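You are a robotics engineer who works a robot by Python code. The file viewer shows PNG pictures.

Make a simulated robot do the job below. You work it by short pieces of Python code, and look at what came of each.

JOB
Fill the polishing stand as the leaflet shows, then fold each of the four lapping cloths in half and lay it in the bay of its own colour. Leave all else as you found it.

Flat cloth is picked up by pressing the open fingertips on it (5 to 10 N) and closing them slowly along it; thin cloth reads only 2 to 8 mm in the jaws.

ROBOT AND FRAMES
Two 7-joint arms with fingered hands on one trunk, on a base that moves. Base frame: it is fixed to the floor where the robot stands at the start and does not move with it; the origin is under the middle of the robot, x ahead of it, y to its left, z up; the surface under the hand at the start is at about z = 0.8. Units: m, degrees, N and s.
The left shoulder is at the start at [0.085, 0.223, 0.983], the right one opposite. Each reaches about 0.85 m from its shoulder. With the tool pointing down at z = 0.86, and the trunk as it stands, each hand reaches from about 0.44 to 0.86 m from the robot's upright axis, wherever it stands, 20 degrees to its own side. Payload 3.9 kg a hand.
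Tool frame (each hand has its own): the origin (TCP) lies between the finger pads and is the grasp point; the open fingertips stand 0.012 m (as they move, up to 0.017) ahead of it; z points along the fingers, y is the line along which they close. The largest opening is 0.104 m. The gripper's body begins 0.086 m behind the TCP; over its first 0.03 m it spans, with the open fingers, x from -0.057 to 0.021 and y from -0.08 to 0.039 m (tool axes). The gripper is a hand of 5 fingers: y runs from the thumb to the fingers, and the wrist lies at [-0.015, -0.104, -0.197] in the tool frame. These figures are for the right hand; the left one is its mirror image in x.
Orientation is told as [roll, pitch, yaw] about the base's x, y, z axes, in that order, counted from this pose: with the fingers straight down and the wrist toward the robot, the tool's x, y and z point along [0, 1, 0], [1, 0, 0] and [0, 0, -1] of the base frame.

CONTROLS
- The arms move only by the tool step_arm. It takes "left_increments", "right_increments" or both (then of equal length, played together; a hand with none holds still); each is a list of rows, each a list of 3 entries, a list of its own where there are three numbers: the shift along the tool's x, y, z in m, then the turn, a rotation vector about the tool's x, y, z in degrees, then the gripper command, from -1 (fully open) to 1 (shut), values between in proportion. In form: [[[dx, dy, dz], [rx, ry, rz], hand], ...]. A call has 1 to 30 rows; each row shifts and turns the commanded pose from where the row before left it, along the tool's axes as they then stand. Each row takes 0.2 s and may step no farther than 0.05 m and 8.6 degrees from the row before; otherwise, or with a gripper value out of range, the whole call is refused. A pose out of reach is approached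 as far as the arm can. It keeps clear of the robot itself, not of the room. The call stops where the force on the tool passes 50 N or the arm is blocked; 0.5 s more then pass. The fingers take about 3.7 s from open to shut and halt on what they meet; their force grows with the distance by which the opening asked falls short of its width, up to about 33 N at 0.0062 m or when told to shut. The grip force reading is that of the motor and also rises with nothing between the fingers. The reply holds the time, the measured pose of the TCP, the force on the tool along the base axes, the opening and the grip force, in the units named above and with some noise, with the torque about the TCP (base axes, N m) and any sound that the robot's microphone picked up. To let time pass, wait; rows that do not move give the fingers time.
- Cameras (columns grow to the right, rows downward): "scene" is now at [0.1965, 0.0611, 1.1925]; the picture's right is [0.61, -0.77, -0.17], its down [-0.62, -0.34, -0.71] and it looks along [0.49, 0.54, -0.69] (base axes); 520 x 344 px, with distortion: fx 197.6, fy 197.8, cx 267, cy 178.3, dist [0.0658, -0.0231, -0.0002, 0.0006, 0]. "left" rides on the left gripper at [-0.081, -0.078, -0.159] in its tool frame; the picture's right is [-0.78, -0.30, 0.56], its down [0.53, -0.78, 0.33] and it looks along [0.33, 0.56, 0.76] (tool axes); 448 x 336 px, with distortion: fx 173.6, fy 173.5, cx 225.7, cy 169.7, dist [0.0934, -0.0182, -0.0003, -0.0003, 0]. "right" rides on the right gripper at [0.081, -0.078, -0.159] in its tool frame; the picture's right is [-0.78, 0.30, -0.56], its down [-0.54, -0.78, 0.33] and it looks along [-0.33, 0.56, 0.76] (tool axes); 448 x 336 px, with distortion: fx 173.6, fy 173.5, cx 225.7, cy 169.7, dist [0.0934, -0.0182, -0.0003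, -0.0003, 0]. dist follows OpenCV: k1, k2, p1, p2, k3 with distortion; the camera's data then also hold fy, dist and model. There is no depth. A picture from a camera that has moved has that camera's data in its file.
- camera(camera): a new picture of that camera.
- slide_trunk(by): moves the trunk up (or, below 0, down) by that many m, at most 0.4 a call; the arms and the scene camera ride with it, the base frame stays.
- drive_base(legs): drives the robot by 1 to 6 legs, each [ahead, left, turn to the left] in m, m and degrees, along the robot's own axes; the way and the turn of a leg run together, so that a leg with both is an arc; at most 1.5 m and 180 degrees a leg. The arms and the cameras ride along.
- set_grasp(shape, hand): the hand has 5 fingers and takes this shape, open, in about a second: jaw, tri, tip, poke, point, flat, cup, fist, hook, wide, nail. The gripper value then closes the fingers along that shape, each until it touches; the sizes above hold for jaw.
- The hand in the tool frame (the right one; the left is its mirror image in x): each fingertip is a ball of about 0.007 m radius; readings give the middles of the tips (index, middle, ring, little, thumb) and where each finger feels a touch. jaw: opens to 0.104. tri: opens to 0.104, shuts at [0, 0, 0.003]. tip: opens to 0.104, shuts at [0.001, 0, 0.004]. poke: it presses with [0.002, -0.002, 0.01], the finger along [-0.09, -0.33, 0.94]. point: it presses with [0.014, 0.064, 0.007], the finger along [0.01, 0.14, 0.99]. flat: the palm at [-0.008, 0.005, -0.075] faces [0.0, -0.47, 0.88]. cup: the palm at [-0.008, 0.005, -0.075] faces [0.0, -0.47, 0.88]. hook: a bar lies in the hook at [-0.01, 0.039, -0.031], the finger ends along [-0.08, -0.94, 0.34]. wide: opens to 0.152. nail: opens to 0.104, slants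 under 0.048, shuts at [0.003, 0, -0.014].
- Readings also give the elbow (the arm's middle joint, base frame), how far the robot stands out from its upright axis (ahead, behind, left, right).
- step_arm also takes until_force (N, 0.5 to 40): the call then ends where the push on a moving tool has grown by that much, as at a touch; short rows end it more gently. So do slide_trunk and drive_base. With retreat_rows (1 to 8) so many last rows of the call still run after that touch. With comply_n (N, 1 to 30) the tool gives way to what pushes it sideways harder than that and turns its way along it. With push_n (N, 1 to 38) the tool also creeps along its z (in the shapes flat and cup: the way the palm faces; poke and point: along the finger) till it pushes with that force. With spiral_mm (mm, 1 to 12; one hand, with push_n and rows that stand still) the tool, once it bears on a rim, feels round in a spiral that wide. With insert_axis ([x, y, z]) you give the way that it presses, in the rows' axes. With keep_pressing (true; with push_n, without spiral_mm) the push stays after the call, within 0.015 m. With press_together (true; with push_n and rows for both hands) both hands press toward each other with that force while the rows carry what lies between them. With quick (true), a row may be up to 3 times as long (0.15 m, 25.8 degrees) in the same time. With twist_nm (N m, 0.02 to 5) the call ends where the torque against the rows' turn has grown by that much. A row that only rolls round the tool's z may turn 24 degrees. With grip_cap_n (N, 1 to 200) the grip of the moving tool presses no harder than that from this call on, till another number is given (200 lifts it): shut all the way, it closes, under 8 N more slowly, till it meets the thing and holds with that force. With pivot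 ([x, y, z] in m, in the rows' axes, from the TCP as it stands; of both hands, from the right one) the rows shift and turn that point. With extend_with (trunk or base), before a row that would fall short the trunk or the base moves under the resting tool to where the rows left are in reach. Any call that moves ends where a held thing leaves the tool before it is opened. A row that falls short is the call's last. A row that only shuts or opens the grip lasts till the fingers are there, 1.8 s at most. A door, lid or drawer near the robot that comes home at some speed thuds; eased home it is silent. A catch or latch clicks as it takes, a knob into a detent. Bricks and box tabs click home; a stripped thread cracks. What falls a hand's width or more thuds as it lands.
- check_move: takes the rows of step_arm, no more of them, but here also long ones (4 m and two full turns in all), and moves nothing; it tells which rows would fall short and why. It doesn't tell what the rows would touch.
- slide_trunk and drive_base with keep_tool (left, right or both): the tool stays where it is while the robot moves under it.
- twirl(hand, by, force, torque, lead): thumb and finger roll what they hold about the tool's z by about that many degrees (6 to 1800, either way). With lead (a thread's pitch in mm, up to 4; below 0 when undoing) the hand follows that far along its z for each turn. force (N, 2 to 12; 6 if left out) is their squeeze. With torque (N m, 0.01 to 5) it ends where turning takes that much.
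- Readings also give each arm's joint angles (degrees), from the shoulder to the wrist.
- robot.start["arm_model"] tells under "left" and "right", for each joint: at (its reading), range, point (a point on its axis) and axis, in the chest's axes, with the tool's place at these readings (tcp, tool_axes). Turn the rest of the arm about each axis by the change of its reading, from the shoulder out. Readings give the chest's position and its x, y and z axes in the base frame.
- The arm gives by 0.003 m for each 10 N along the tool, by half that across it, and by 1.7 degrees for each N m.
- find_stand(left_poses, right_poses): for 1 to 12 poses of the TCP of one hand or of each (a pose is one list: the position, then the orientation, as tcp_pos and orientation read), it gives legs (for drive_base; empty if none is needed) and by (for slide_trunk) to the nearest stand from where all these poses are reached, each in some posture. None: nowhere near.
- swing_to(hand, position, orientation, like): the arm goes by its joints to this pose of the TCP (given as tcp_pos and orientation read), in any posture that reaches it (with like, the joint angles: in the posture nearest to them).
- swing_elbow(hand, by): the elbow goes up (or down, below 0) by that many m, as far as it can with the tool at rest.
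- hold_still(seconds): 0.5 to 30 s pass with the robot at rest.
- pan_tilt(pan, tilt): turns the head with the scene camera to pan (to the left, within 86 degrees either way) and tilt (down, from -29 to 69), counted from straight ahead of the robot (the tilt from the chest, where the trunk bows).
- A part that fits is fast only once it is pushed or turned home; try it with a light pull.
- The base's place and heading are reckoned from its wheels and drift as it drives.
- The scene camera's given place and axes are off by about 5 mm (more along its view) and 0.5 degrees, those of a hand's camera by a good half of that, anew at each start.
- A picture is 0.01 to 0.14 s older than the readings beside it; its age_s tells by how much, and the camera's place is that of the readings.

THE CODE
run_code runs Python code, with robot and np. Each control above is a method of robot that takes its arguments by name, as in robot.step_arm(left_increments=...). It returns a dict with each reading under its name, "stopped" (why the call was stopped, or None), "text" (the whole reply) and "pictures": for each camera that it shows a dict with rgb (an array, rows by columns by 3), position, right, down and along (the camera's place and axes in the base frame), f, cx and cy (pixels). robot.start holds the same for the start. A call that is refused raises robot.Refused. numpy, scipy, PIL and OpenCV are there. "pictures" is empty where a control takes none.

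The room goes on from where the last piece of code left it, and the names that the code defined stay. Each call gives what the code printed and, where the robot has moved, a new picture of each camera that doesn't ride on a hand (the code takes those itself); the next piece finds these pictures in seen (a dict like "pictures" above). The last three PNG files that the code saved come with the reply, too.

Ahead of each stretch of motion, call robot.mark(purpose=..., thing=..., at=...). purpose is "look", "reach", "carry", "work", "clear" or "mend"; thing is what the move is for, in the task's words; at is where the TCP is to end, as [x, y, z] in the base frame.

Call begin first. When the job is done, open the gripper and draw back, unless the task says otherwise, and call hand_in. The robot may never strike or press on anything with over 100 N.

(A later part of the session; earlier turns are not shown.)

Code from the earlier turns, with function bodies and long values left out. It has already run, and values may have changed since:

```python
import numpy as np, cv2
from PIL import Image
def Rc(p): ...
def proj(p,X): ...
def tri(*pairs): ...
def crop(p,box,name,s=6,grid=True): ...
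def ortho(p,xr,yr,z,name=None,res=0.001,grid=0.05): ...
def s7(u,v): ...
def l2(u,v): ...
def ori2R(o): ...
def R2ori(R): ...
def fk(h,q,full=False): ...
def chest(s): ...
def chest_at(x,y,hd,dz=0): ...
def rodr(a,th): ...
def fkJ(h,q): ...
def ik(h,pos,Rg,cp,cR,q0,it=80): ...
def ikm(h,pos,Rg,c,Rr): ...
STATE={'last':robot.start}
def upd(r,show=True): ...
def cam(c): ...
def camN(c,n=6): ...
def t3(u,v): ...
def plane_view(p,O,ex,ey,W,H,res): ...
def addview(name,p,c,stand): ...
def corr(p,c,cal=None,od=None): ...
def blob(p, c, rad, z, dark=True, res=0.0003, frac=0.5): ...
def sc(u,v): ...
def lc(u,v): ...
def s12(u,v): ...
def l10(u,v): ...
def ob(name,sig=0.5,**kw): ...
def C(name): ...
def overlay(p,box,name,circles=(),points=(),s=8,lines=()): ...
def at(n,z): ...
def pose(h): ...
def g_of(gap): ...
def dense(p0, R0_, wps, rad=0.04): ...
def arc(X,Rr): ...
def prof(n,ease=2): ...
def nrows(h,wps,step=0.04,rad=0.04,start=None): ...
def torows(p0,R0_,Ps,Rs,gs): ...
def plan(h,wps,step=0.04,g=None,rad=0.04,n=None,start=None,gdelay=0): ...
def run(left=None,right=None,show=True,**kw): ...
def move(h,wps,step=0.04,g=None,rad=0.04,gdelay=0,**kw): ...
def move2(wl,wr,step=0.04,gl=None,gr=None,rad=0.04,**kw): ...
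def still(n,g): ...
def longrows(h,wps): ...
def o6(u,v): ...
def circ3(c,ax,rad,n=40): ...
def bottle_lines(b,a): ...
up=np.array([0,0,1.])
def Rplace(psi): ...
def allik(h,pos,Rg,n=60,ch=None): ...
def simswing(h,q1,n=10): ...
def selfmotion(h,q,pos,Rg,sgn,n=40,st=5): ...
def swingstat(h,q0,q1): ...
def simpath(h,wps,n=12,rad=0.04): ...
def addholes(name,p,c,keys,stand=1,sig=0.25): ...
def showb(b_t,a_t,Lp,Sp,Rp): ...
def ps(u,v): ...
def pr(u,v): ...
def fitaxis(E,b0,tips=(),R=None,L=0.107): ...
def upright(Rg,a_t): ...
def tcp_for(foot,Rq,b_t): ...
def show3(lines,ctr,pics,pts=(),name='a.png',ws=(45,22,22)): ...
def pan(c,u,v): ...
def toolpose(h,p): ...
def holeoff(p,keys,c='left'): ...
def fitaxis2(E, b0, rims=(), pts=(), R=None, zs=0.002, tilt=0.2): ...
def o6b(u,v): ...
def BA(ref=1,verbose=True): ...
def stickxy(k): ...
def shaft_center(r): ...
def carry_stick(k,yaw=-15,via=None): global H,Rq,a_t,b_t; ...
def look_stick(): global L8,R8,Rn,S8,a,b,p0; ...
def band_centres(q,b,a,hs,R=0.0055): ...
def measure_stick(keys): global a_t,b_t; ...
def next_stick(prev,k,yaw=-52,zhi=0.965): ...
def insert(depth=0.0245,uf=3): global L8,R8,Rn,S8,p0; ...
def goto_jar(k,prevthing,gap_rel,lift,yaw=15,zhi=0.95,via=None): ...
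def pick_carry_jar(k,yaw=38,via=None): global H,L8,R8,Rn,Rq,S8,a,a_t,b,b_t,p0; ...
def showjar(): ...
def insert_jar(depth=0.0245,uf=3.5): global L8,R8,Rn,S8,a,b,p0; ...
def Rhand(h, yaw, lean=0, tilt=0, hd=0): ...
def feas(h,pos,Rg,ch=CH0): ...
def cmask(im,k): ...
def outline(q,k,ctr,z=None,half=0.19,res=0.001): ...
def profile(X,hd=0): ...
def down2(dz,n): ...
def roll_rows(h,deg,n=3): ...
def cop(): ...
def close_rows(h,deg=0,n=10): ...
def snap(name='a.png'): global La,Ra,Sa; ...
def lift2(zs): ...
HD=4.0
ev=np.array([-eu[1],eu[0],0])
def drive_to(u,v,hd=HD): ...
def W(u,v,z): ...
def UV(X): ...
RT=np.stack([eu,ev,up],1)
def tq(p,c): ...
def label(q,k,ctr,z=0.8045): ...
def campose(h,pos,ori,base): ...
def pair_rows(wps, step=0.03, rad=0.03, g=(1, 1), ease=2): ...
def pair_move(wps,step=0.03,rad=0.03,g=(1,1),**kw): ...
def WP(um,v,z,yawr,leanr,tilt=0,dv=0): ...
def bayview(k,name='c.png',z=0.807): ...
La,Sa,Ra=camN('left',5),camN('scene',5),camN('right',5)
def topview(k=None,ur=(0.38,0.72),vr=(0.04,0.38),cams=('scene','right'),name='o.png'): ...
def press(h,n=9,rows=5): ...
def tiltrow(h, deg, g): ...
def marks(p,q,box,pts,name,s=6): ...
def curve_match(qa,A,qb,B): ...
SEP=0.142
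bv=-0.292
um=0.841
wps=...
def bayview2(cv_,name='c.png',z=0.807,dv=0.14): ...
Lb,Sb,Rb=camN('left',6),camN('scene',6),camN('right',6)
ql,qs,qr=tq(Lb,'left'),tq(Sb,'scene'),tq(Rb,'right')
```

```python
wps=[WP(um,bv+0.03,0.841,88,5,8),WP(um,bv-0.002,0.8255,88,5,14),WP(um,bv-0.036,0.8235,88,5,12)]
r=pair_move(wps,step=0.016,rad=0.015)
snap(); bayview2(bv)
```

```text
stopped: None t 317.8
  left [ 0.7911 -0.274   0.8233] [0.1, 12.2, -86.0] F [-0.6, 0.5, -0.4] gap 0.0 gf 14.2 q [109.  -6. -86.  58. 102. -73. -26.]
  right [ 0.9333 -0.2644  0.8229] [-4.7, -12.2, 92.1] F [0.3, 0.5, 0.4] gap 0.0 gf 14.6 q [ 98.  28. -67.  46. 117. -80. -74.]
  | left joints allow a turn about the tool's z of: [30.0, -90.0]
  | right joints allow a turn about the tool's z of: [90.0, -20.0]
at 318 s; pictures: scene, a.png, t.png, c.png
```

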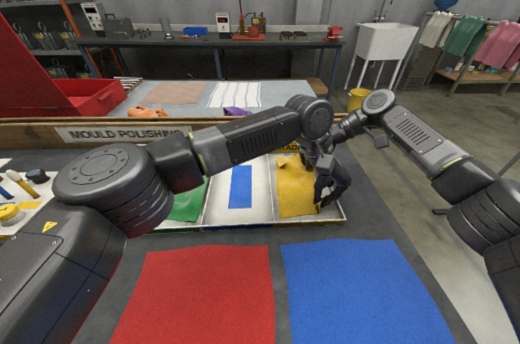

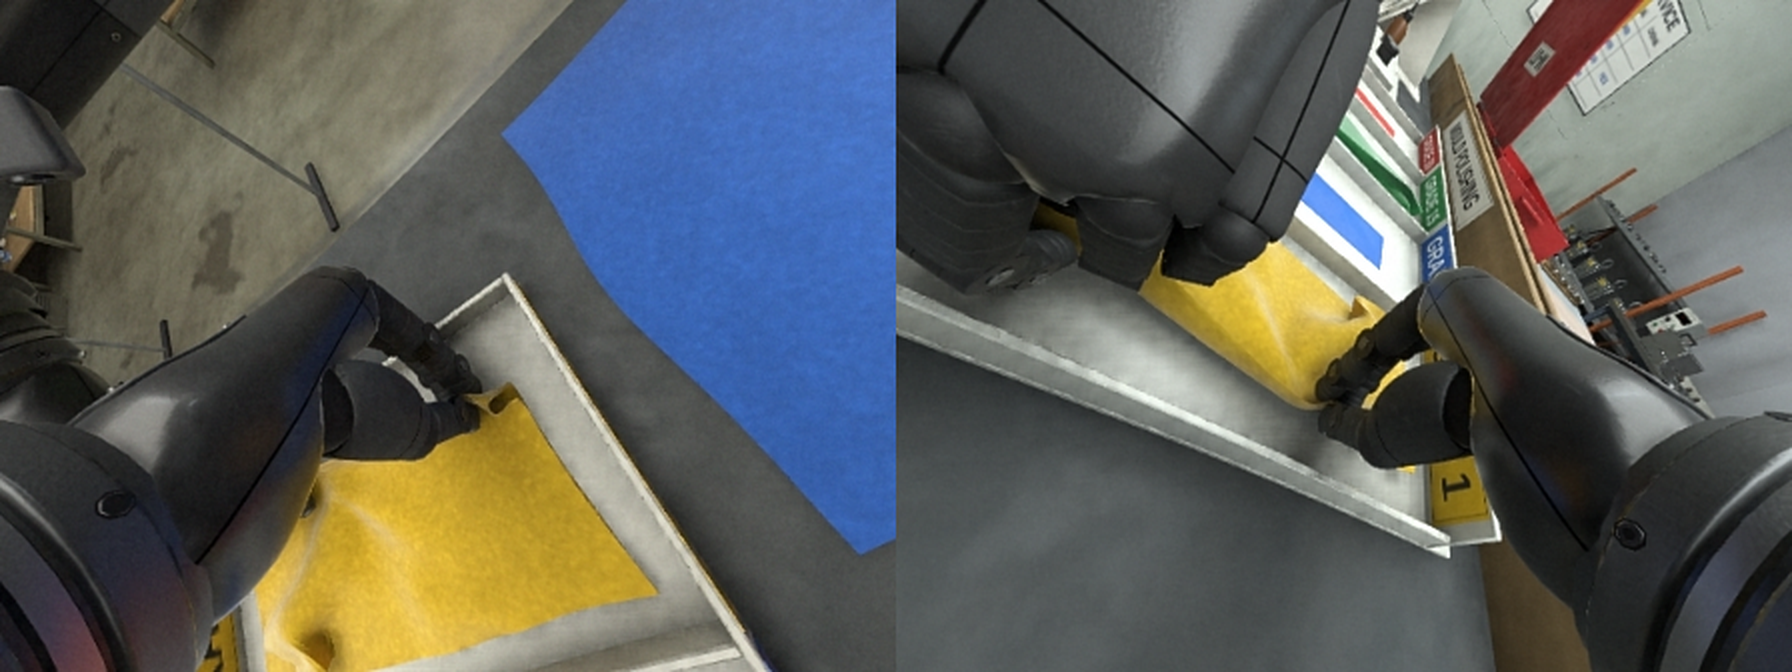

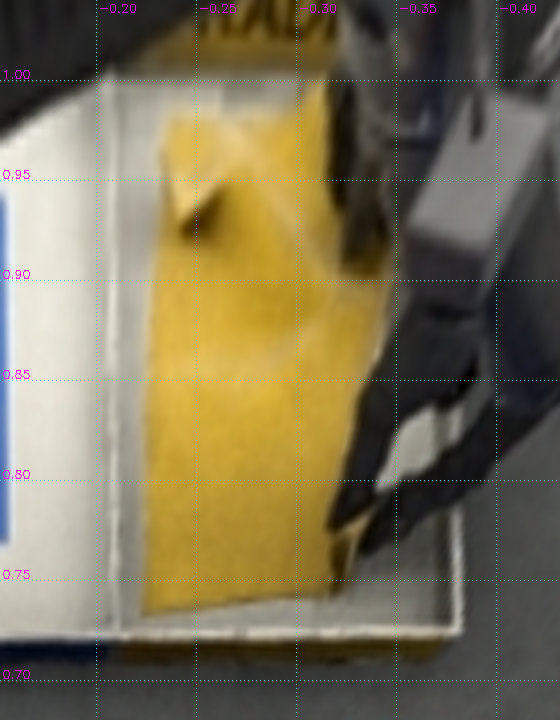

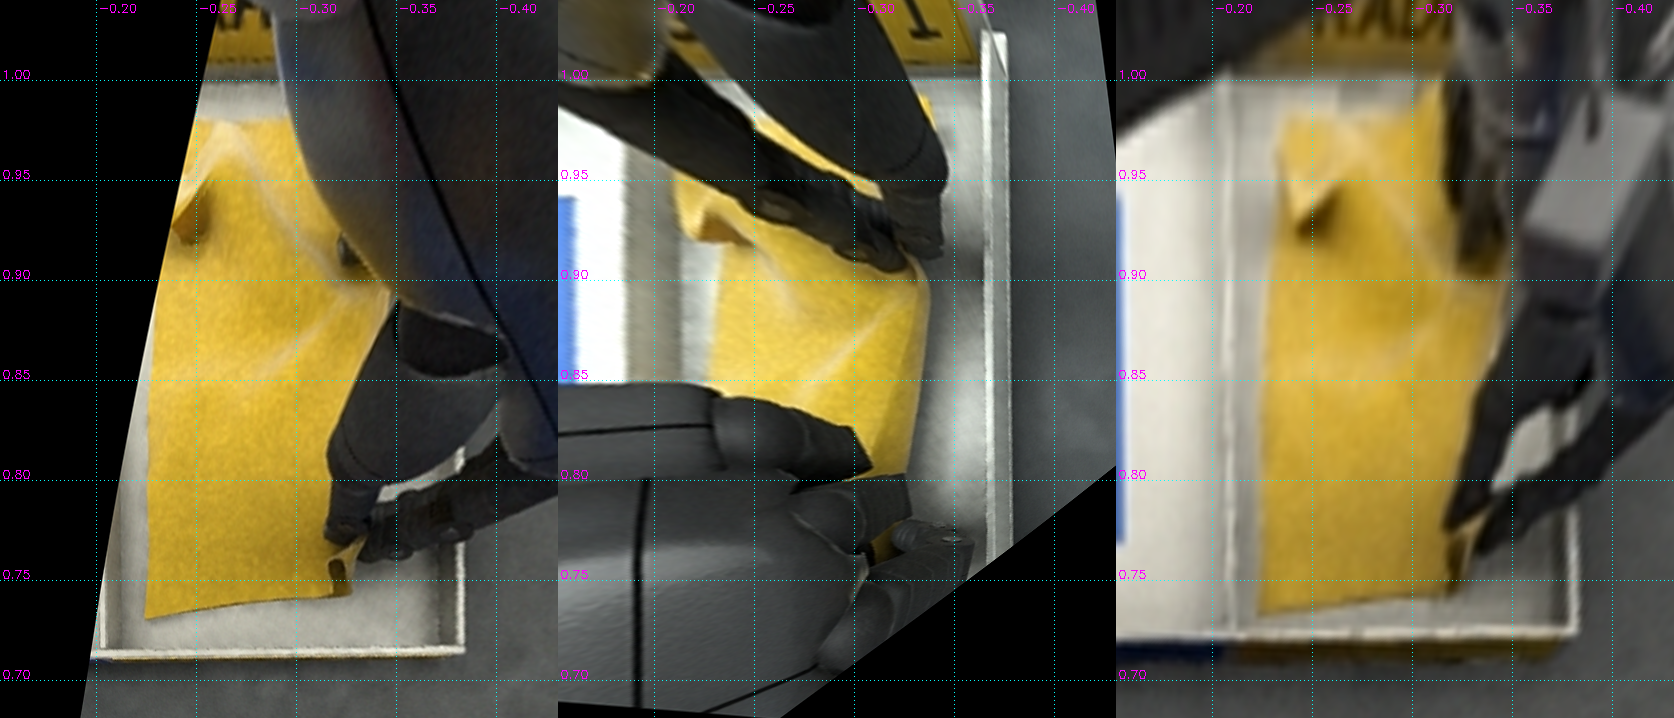

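```python
robot.mark(purpose='clear',thing='yellow lapping cloth',at=W(um-SEP/2,bv-0.05,0.90).round(3).tolist())
g5=g_of(0.016); o={}
for h in ('left','right'):
    p0,Rn=pose(h)
    o[h]=still(1,g5)+torows(p0,Rn,[p0-ev*a+up*b for a,b in ((0.004,0.004),(0.010,0.011),(0.015,0.024),(0.015,0.045),(0.012,0.066),(0.010,0.078))],[Rn]*6,[g5]*6)
r=run(**o)
snap(); bayview2(bv)
```

```text
stopped: None t 320.7
  left [ 0.7915 -0.284   0.9014] [0.1, 12.2, -85.9] F [-0.9, 0.6, -0.4] gap 0.0184 gf 0.0 q [117. -10. -82.  50. 106. -80. -28.]
  right [ 0.9333 -0.274   0.9012] [-4.7, -12.2, 92.1] F [0.5, 0.3, 0.0] gap 0.0184 gf 0.0 q [105.  27. -65.  42. 116. -87. -71.]
  | left joints allow a turn about the tool's z of: [20.0, -80.0]
  | right joints allow a turn about the tool's z of: [90.0, -10.0]
at 321 s; pictures: scene, a.png, t.png, c.png
```

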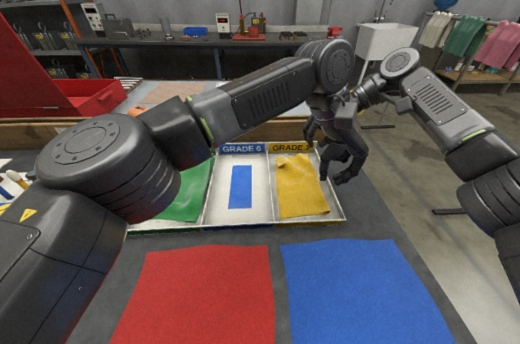

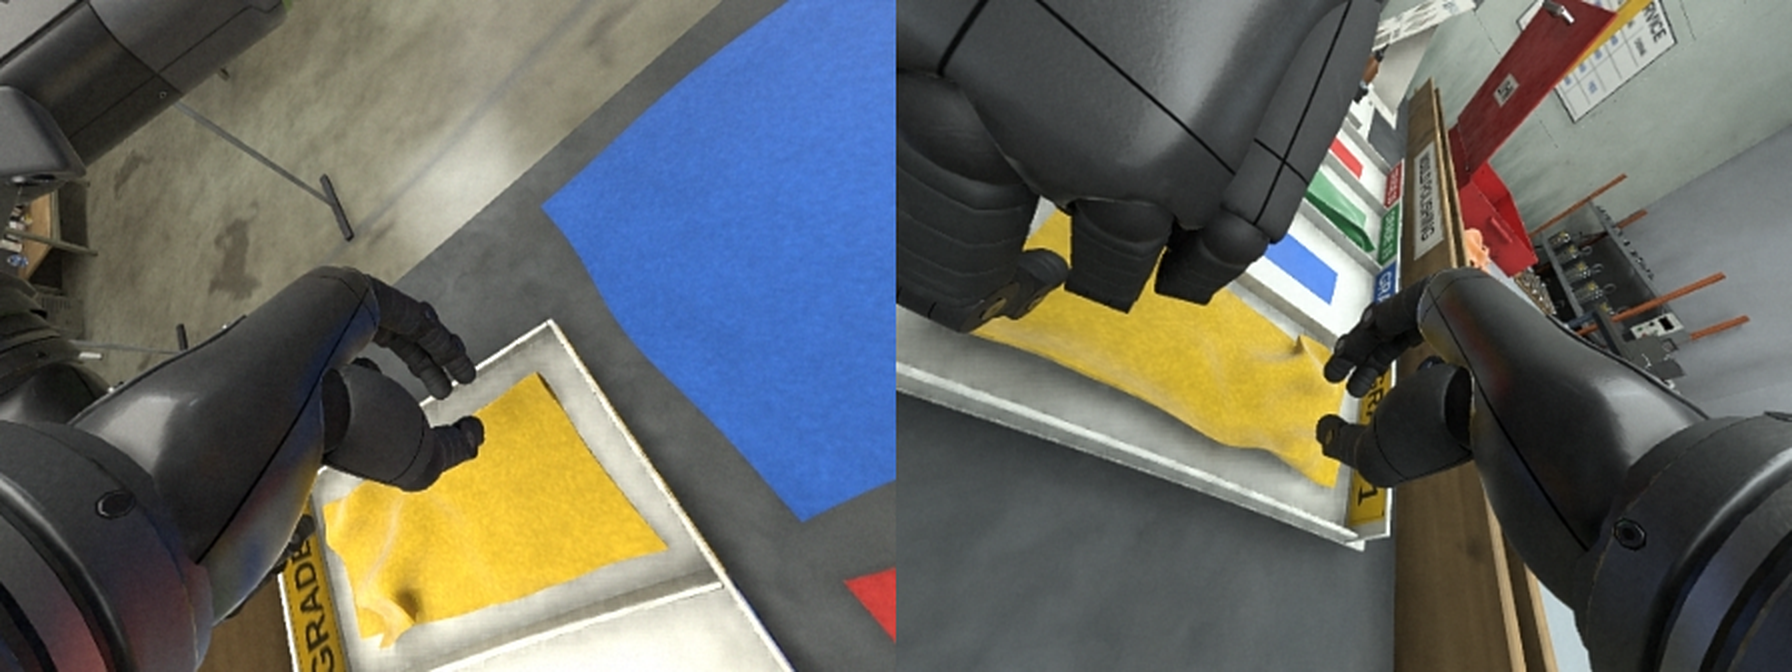

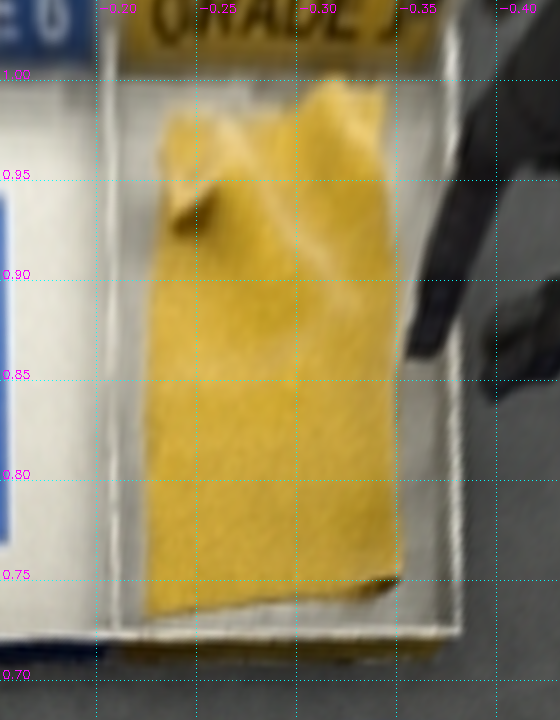

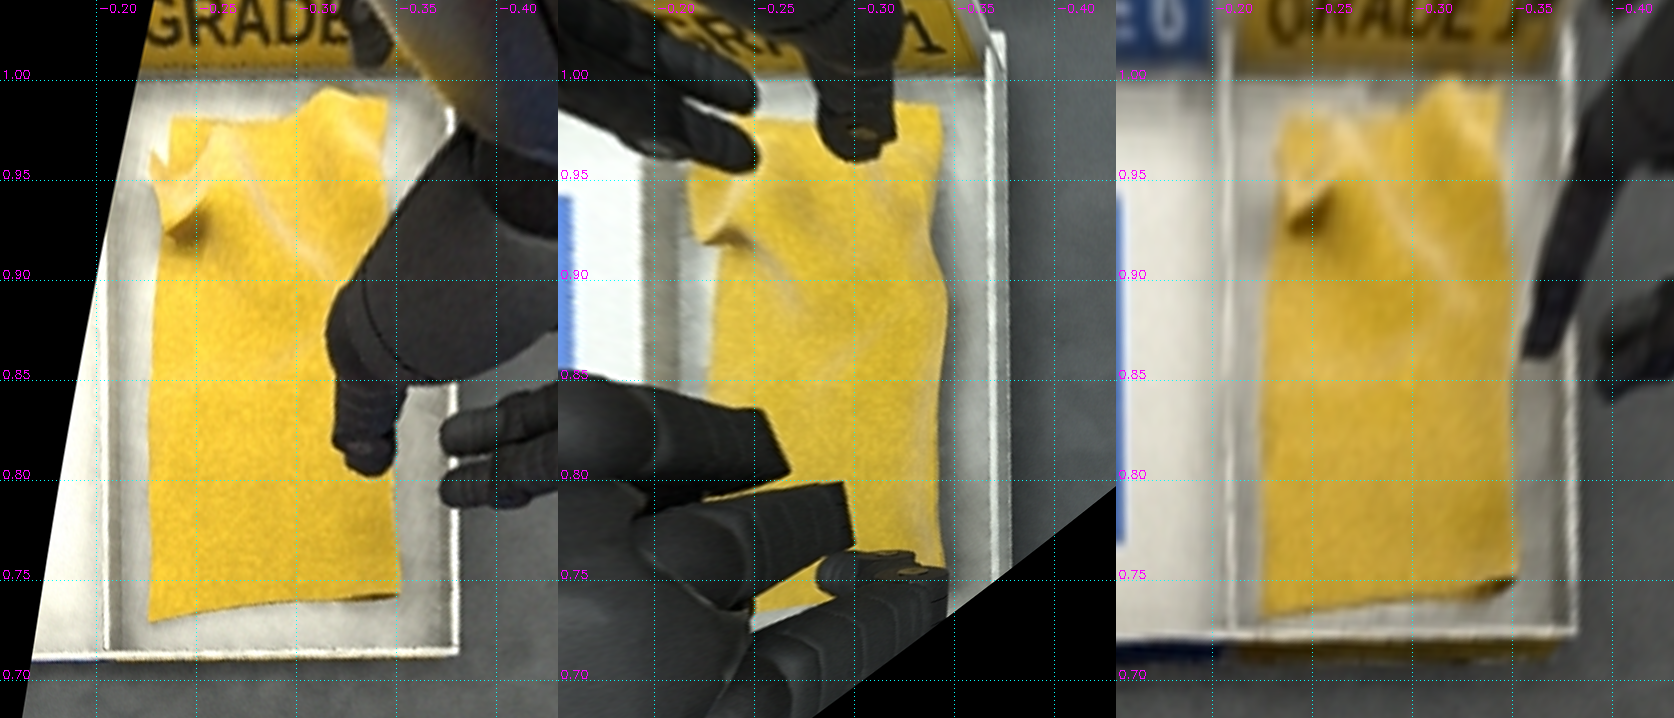

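```python
robot.mark(purpose='reach',thing='blue lapping cloth',at=W(0.45,-0.343,0.8135).round(3).tolist())
drive_to(0.113,-0.183)
snap(); Sb=camN('scene',6); qs=tq(Sb,'scene')
X,im,m=outline(qs,'b',(0.54,-0.345)); P,U=profile(X); print(P.round(4))
for v0 in (-0.235,-0.345,-0.45):
    uu=X[np.abs(X[:,1]-v0)<0.004,0]; print(v0,uu.min().round(4),uu.max().round(4))
ims=[]
for p,c_ in ((Sb,'scene'),(La,'left')):
    ortho(tq(p,c_),(0.36,0.74),(-0.56,-0.17),0.8043,'/tmp/t.png',res=0.0005,grid=0.05); ims.append(np.array(Image.open('/tmp/t.png')))
Image.fromarray(np.hstack(ims)).save('o.png'); print(UV(pose('left')[0]),UV(pose('right')[0]))
```

```text
leg [-0.112 -0.011  0.   ]
stopped None dt 1.9 u,v 0.117 -0.181 3.7 gaps 0.0184 0.0184
[[ 0.439  -0.222  -0.469  -0.3455  0.247 ]
 [ 0.4662 -0.222  -0.469  -0.3455  0.247 ]
 [ 0.4935 -0.221  -0.47   -0.3455  0.249 ]
 [ 0.5207 -0.22   -0.473  -0.3465  0.253 ]
 [ 0.548  -0.221  -0.475  -0.348   0.254 ]
 [ 0.5752 -0.222  -0.474  -0.348   0.252 ]
 [ 0.6025 -0.222  -0.472  -0.347   0.25  ]
 [ 0.6297 -0.22   -0.469  -0.3445  0.249 ]
 [ 0.657  -0.216  -0.467  -0.3415  0.251 ]]
-0.235 0.415 0.668
-0.345 0.423 0.678
-0.45 0.421 0.672
[ 0.65675041 -0.34906289  0.9007    ] [ 0.79870305 -0.34896477  0.9008    ]
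at 323 s; pictures: scene, a.png, t.png, o.png
```

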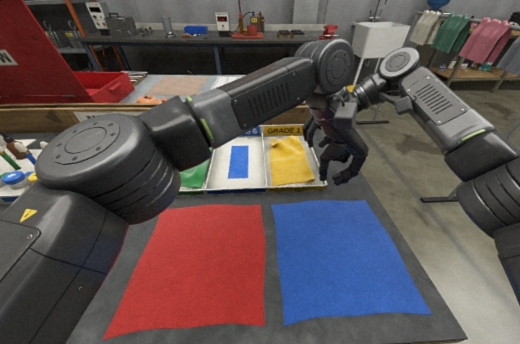

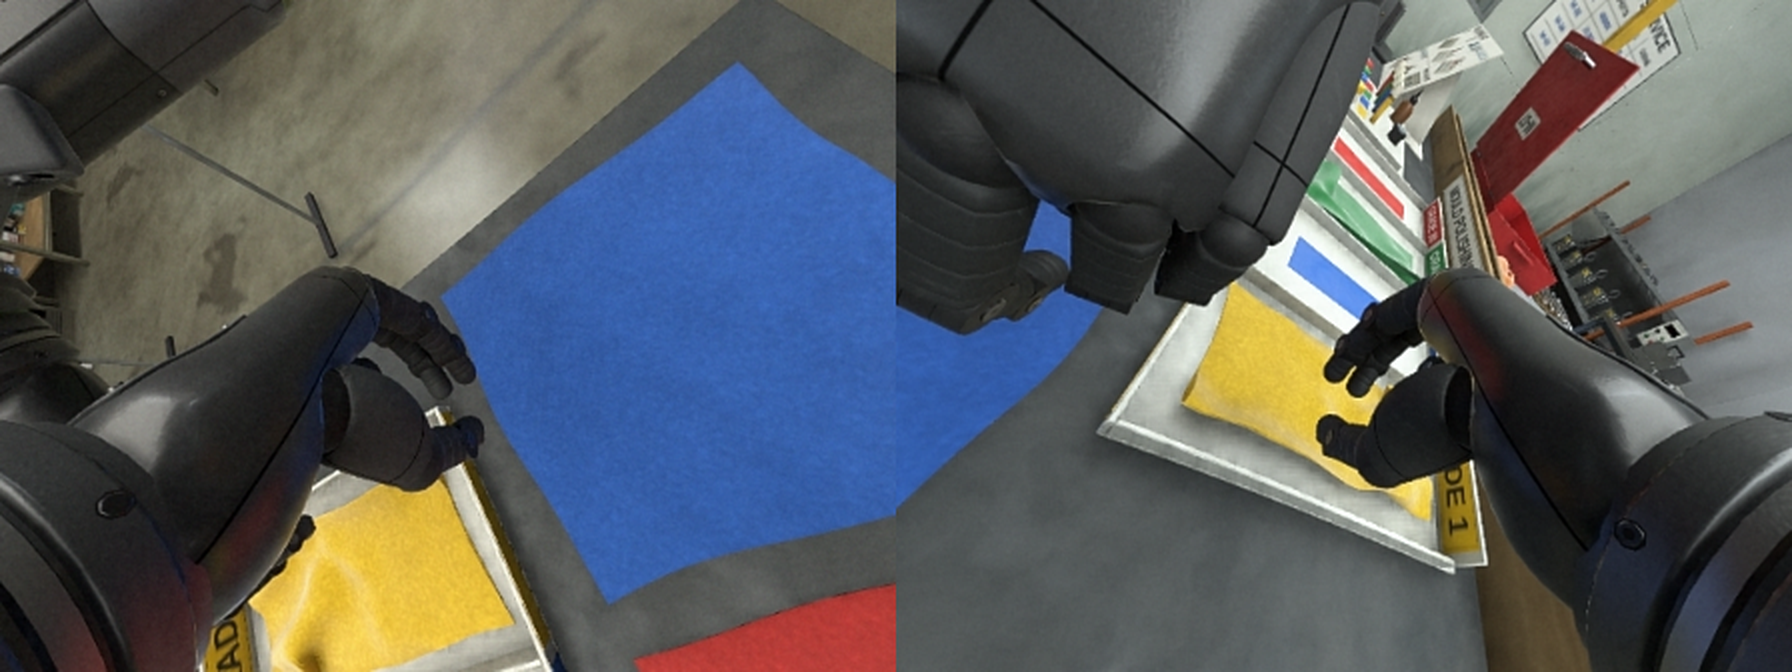

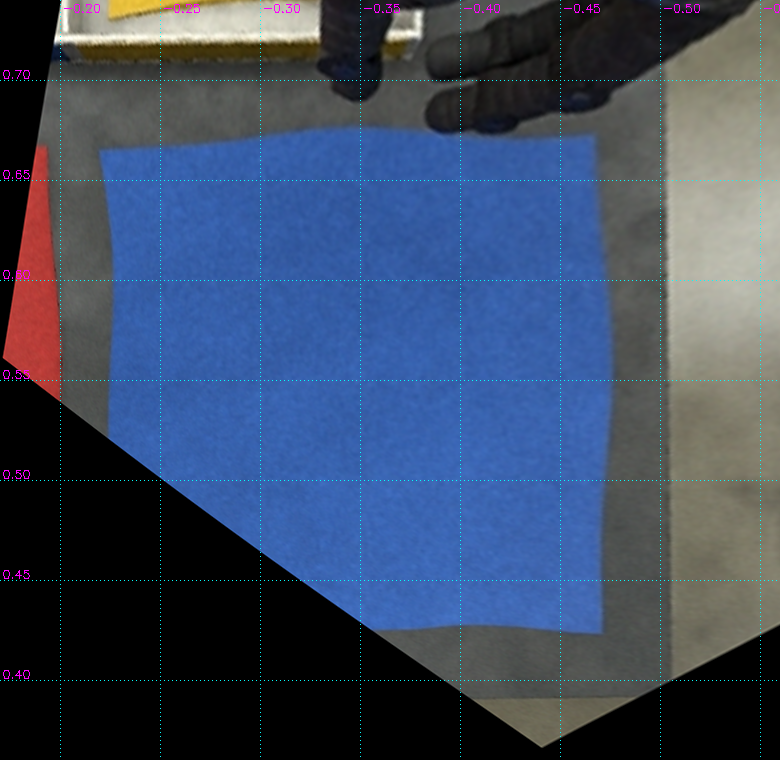

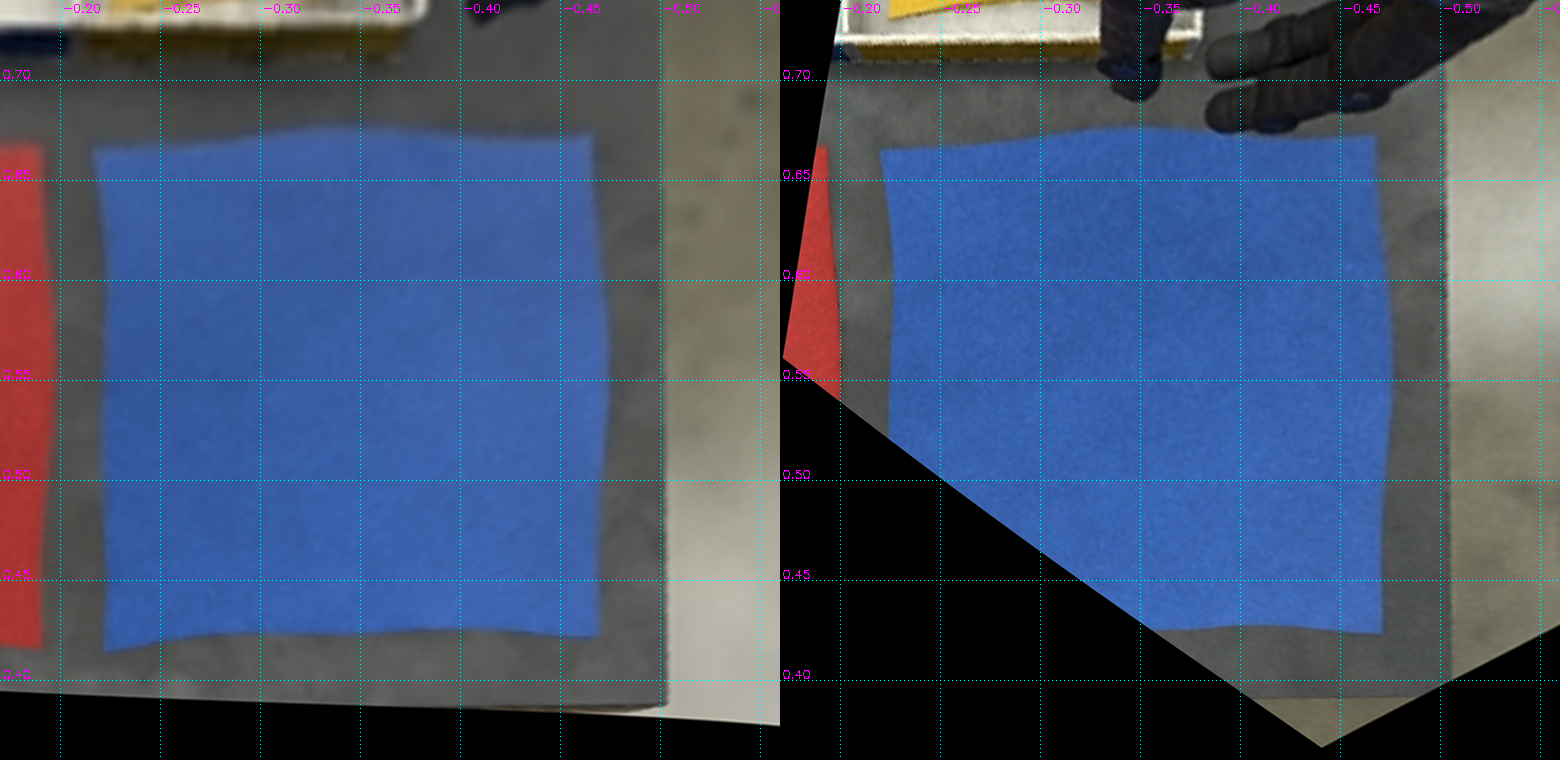

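```python
hdB=HD+0.9
PN=(0.454,-0.3468); PF=(0.636,-0.3442)
RRb=Rhand('right',90,0,0.2,hdB); RLb=Rhand('left',-88,2,-0.6,hdB); g1=g_of(0.074)
for h,p,R_ in (('right',W(*PN,0.811),RRb),('left',W(*PF,0.811),RLb)):
    q,e=feas(h,p,R_,ch=chest(STATE['last'])); print(h,np.round(q),e)
wps=[(W(0.657,-0.272,0.895),Rhand('left',-90,0,6,HD),W(0.765,-0.46,0.90),Rhand('right',88,3,6,HD)),
     (W(0.645,-0.272,0.878),RLb,W(0.50,-0.455,0.878),RRb),
     (W(*PF,0.828),RLb,W(*PN,0.828),RRb)]
rl,rr=pair_rows(wps,0.04,0.05,(g1,g1))
rl+=torows(W(*PF,0.828),RLb,[W(*PF,0.819),W(*PF,0.8145)],[RLb]*2,[g1]*2)
rr+=torows(W(*PN,0.828),RRb,[W(*PN,0.819),W(*PN,0.8145)],[RRb]*2,[g1]*2)
t=robot.check_move(left_increments=rl,right_increments=rr)['text']; print(len(rl),t)
if t.startswith('every'):
    r=run(left=rl,right=rr)
    print(UV(pose('left')[0]),UV(pose('right')[0]),r['left_fingertips'],r['right_fingertips'])
    snap()
```

```text
right [106.  72. -86. 136. 112. -61. -31.] 2.7066857250646126e-06
left [106.   5. -88.  77.  99. -56. -18.] 7.343438492457109e-05
17 every row is in reach
left fingertips at the last pose, as now bent (base frame): [[0.651, -0.314, 0.811], [0.669, -0.312, 0.812], [0.68, -0.288, 0.872], [0.69, -0.285, 0.878], [0.656, -0.283, 0.812]]
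right fingertips at the last pose, as now bent (base frame): [[0.466, -0.3, 0.81], [0.483, -0.299, 0.81], [0.502, -0.319, 0.869], [0.514, -0.319, 0.876], [0.478, -0.33, 0.811]]
stopped: None t 326.9
  left [ 0.6579 -0.2987  0.8144] [2.2, -0.7, -83.2] F [0.3, 0.2, -0.5] gap 0.072 gf 0.0 q [105.   4. -85.  77.  98. -58. -18.]
  right [ 0.4765 -0.3142  0.8147] [-0.2, -0.3, 94.8] F [0.6, -0.1, 0.2] gap 0.0713 gf 0.1 q [ 90.  71. -67. 136. 110. -66. -29.]
  | left joints allow a turn about the tool's z of: [60.0, -120.0]
  | right joints allow a turn about the tool's z of: [20.0, -190.0]
[ 0.63546113 -0.34386517  0.8144    ] [ 0.45342179 -0.34667358  0.8147    ] [[-0.0086, 0.0447, 0.0042], [0.0089, 0.0435, 0.0032], [0.0252, -0.0074, -0.0558], [0.0363, -0.0098, -0.0616], [-0.0004, -0.0451, 0.0029]] [[0.0089, 0.0446, 0.0042], [-0.0079, 0.0429, 0.0039], [-0.0251, -0.007, -0.055], [-0.0367, -0.0082, -0.0621], [-0.0004, -0.0451, 0.0032]]
at 327 s; pictures: scene, a.png
```

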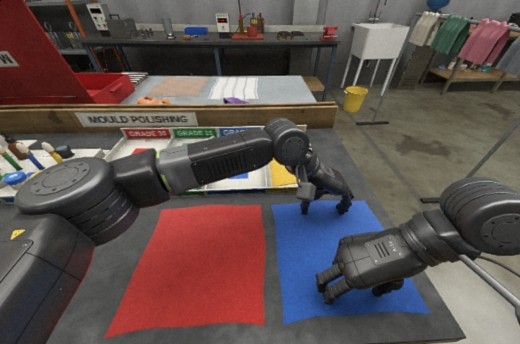

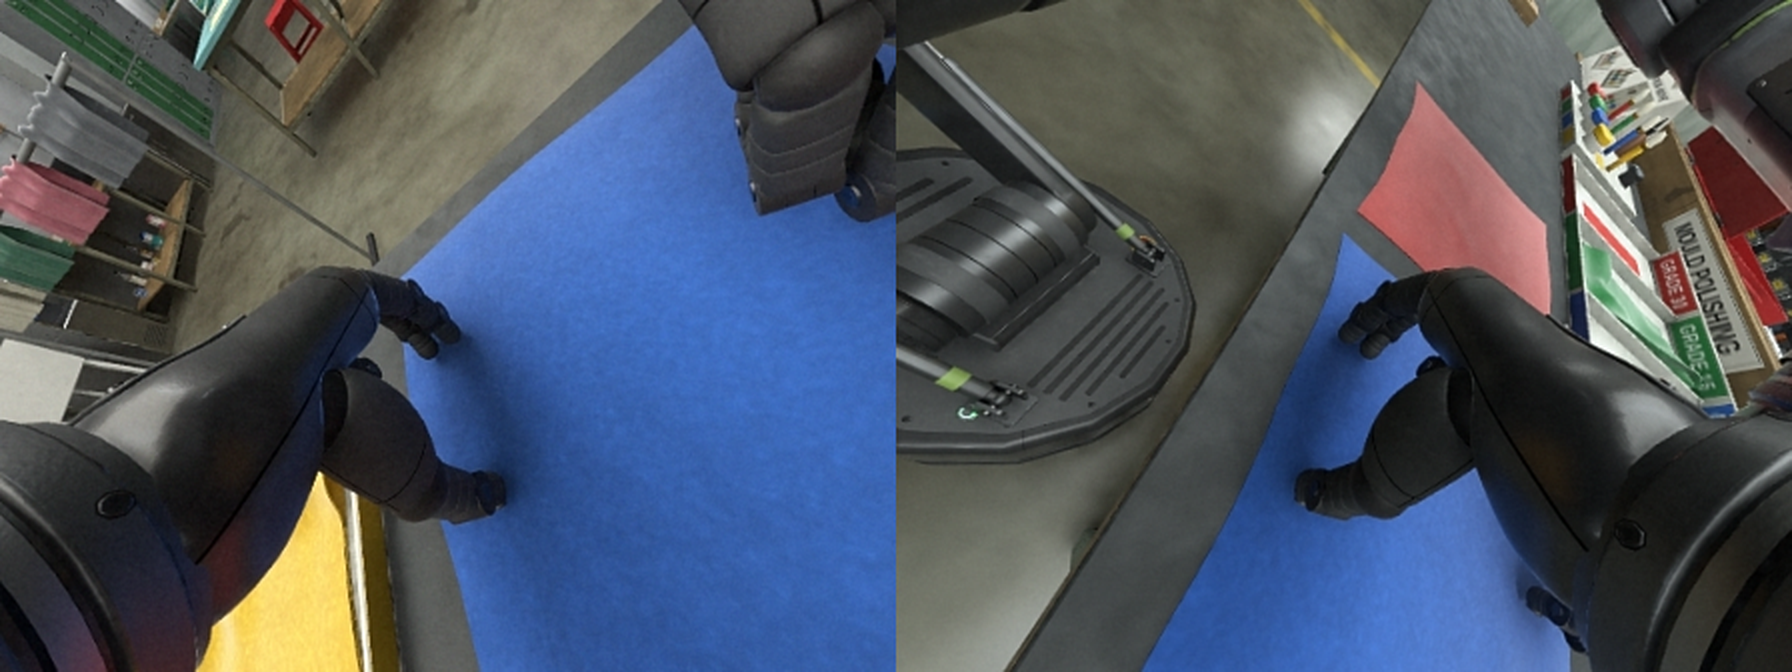

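```python
robot.mark(purpose='work',thing='blue lapping cloth',at=W(*PN,0.812).round(3).tolist())
Z0={h:(np.array(STATE['last'][h+'_ft_force']),np.array(STATE['last'][h+'_torque'])) for h in ('left','right')}
def bal():
    r=STATE['last']; out={}
    for h in ('left','right'):
        dF=RT.T@(np.array(r[h+'_ft_force'])-Z0[h][0]); dT=RT.T@(np.array(r[h+'_torque'])-Z0[h][1])
        out[h]=(dT[0]-0.012*dF[1])/max(dF[2],0.5); print(' ',h,'dF',dF.round(1),'cop v %.3f'%out[h])
    return out
r=run(left=still(5,g1),right=still(5,g1),push_n=8,keep_pressing=True); c=bal()
```

```text
stopped: None t 328.5
  left [ 0.6579 -0.2988  0.812 ] [2.3, -0.9, -83.3] F [-1.1, 1.7, 10.4] gap 0.0743 gf 0.1 q [104.   4. -85.  76.  97. -57. -18.]
  right [ 0.4764 -0.3133  0.8121] [-0.3, -0.3, 94.9] F [-1.1, -0.9, 10.4] gap 0.0754 gf 0.1 q [ 89.  71. -67. 136. 110. -66. -30.]
  | left joints allow a turn about the tool's z of: [60.0, -120.0]
  | right joints allow a turn about the tool's z of: [20.0, -190.0]
  left dF [-1.3  1.6 10.9] cop v 0.006
  right dF [-1.8 -0.7 10.2] cop v -0.007
at 328 s; pictures: scene
```

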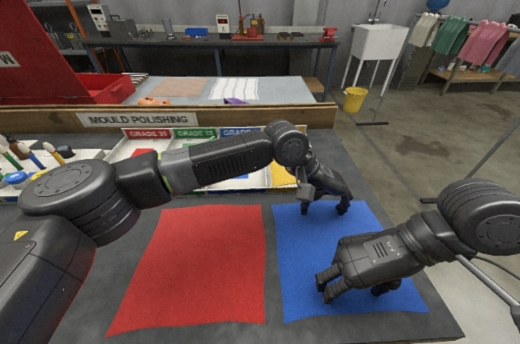

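```python
gg=g_of(0.038)
r=run(left=still(2,gg),right=still(2,gg),push_n=8,grip_cap_n=15); c=bal(); print(r['left_fingertips'],r['right_fingertips'])
topview(ur=(0.38,0.72),vr=(-0.51,-0.18),cams=('scene','right','left')); snap()
```

```text
stopped: None t 330.2
  left [ 0.6589 -0.3004  0.8112] [2.3, -1.1, -83.2] F [1.7, -2.6, 5.0] gap 0.0275 gf 4.7 q [104.   4. -85.  77.  97. -57. -18.]
  right [ 0.477  -0.3136  0.8112] [-0.2, -0.5, 94.7] F [0.9, 1.7, 4.9] gap 0.0232 gf 2.3 q [ 89.  71. -67. 136. 110. -66. -30.]
  | left joints allow a turn about the tool's z of: [60.0, -120.0]
  | right joints allow a turn about the tool's z of: [20.0, -190.0]
  left dF [ 1.2 -2.9  5.5] cop v -0.012
  right dF [0.4 1.8 4.7] cop v -0.001
[[-0.0078, 0.0177, 0.0031], [0.0092, 0.0149, 0.0009], [0.0242, -0.0074, -0.0632], [0.0364, -0.0072, -0.0676], [-0.0016, -0.0111, -0.0003]] [[0.0081, 0.0123, 0.0031], [-0.0091, 0.017, 0.0033], [-0.0251, -0.0076, -0.064], [-0.0367, -0.0078, -0.0684], [0.002, -0.0145, 0.0004]]
at 331 s; pictures: scene, t.png, o.png, a.png
```

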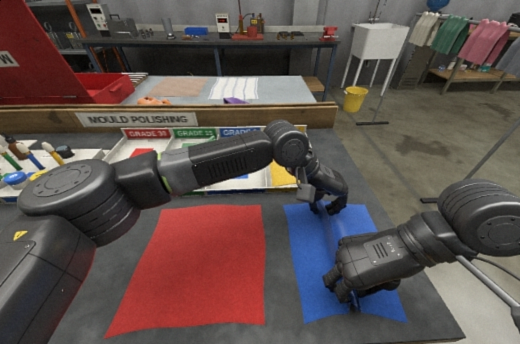

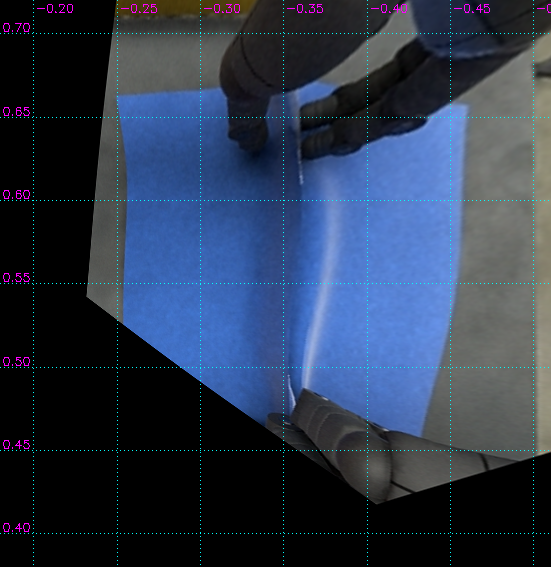

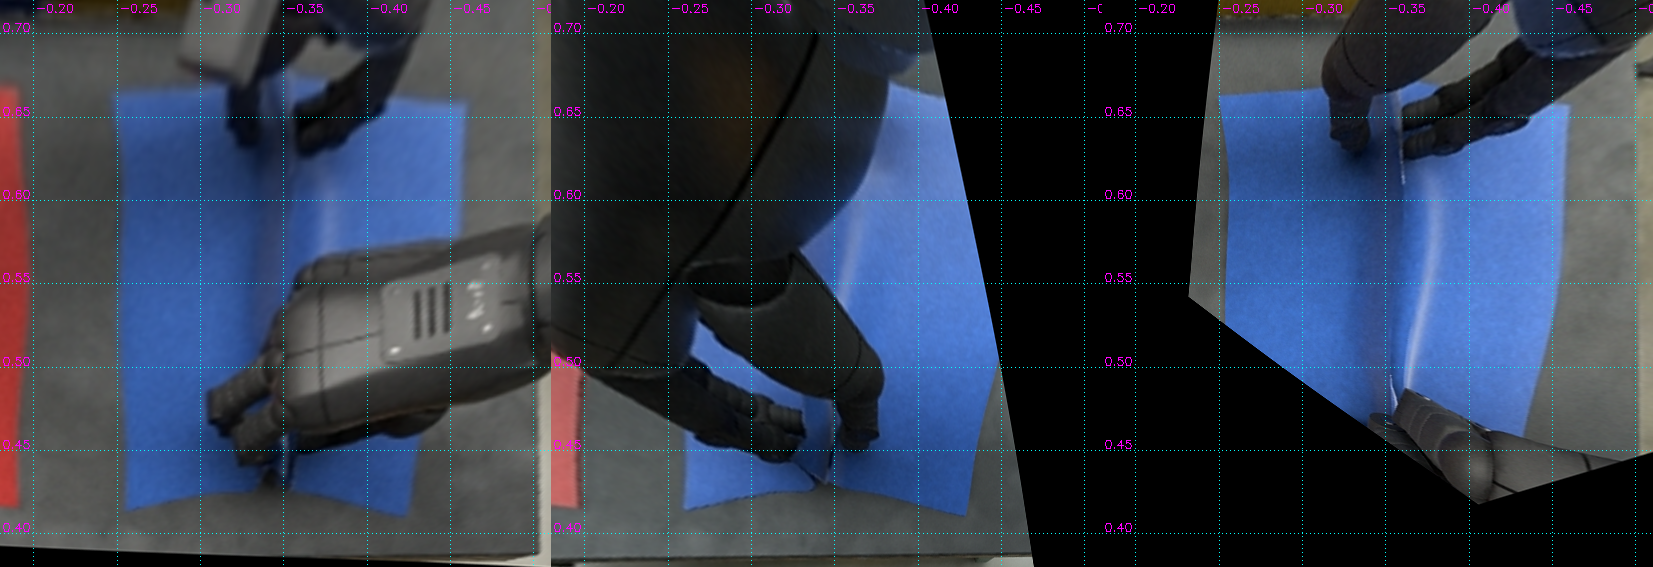

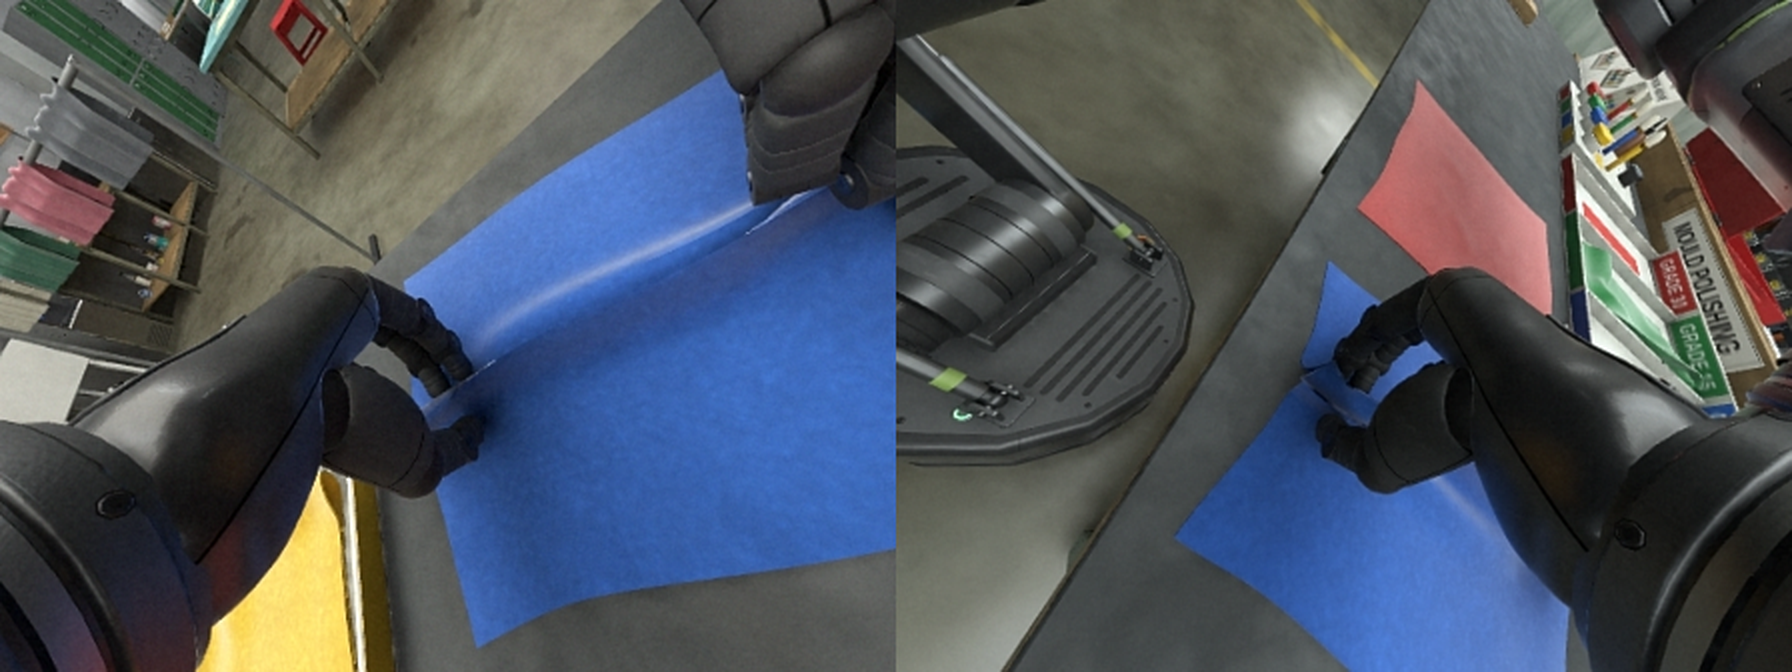

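```python
Lb,Sb,Rb=camN('left',6),camN('scene',6),camN('right',6)
def bright(name,g=0.6):
    a=np.array(Image.open(name)).astype(float)/255; Image.fromarray((a**g*255).astype(np.uint8)).save(name)
crop(Rb,(185,160,265,240),'c1.png',s=11); crop(Lb,(340,70,448,150),'c2.png',s=10); crop(Sb,(325,280,385,335),'c3.png',s=14)
for n_ in ('c1.png','c2.png','c3.png'): bright(n_)
```

```text
at 331 s; pictures: c1.png, c2.png, c3.png
```

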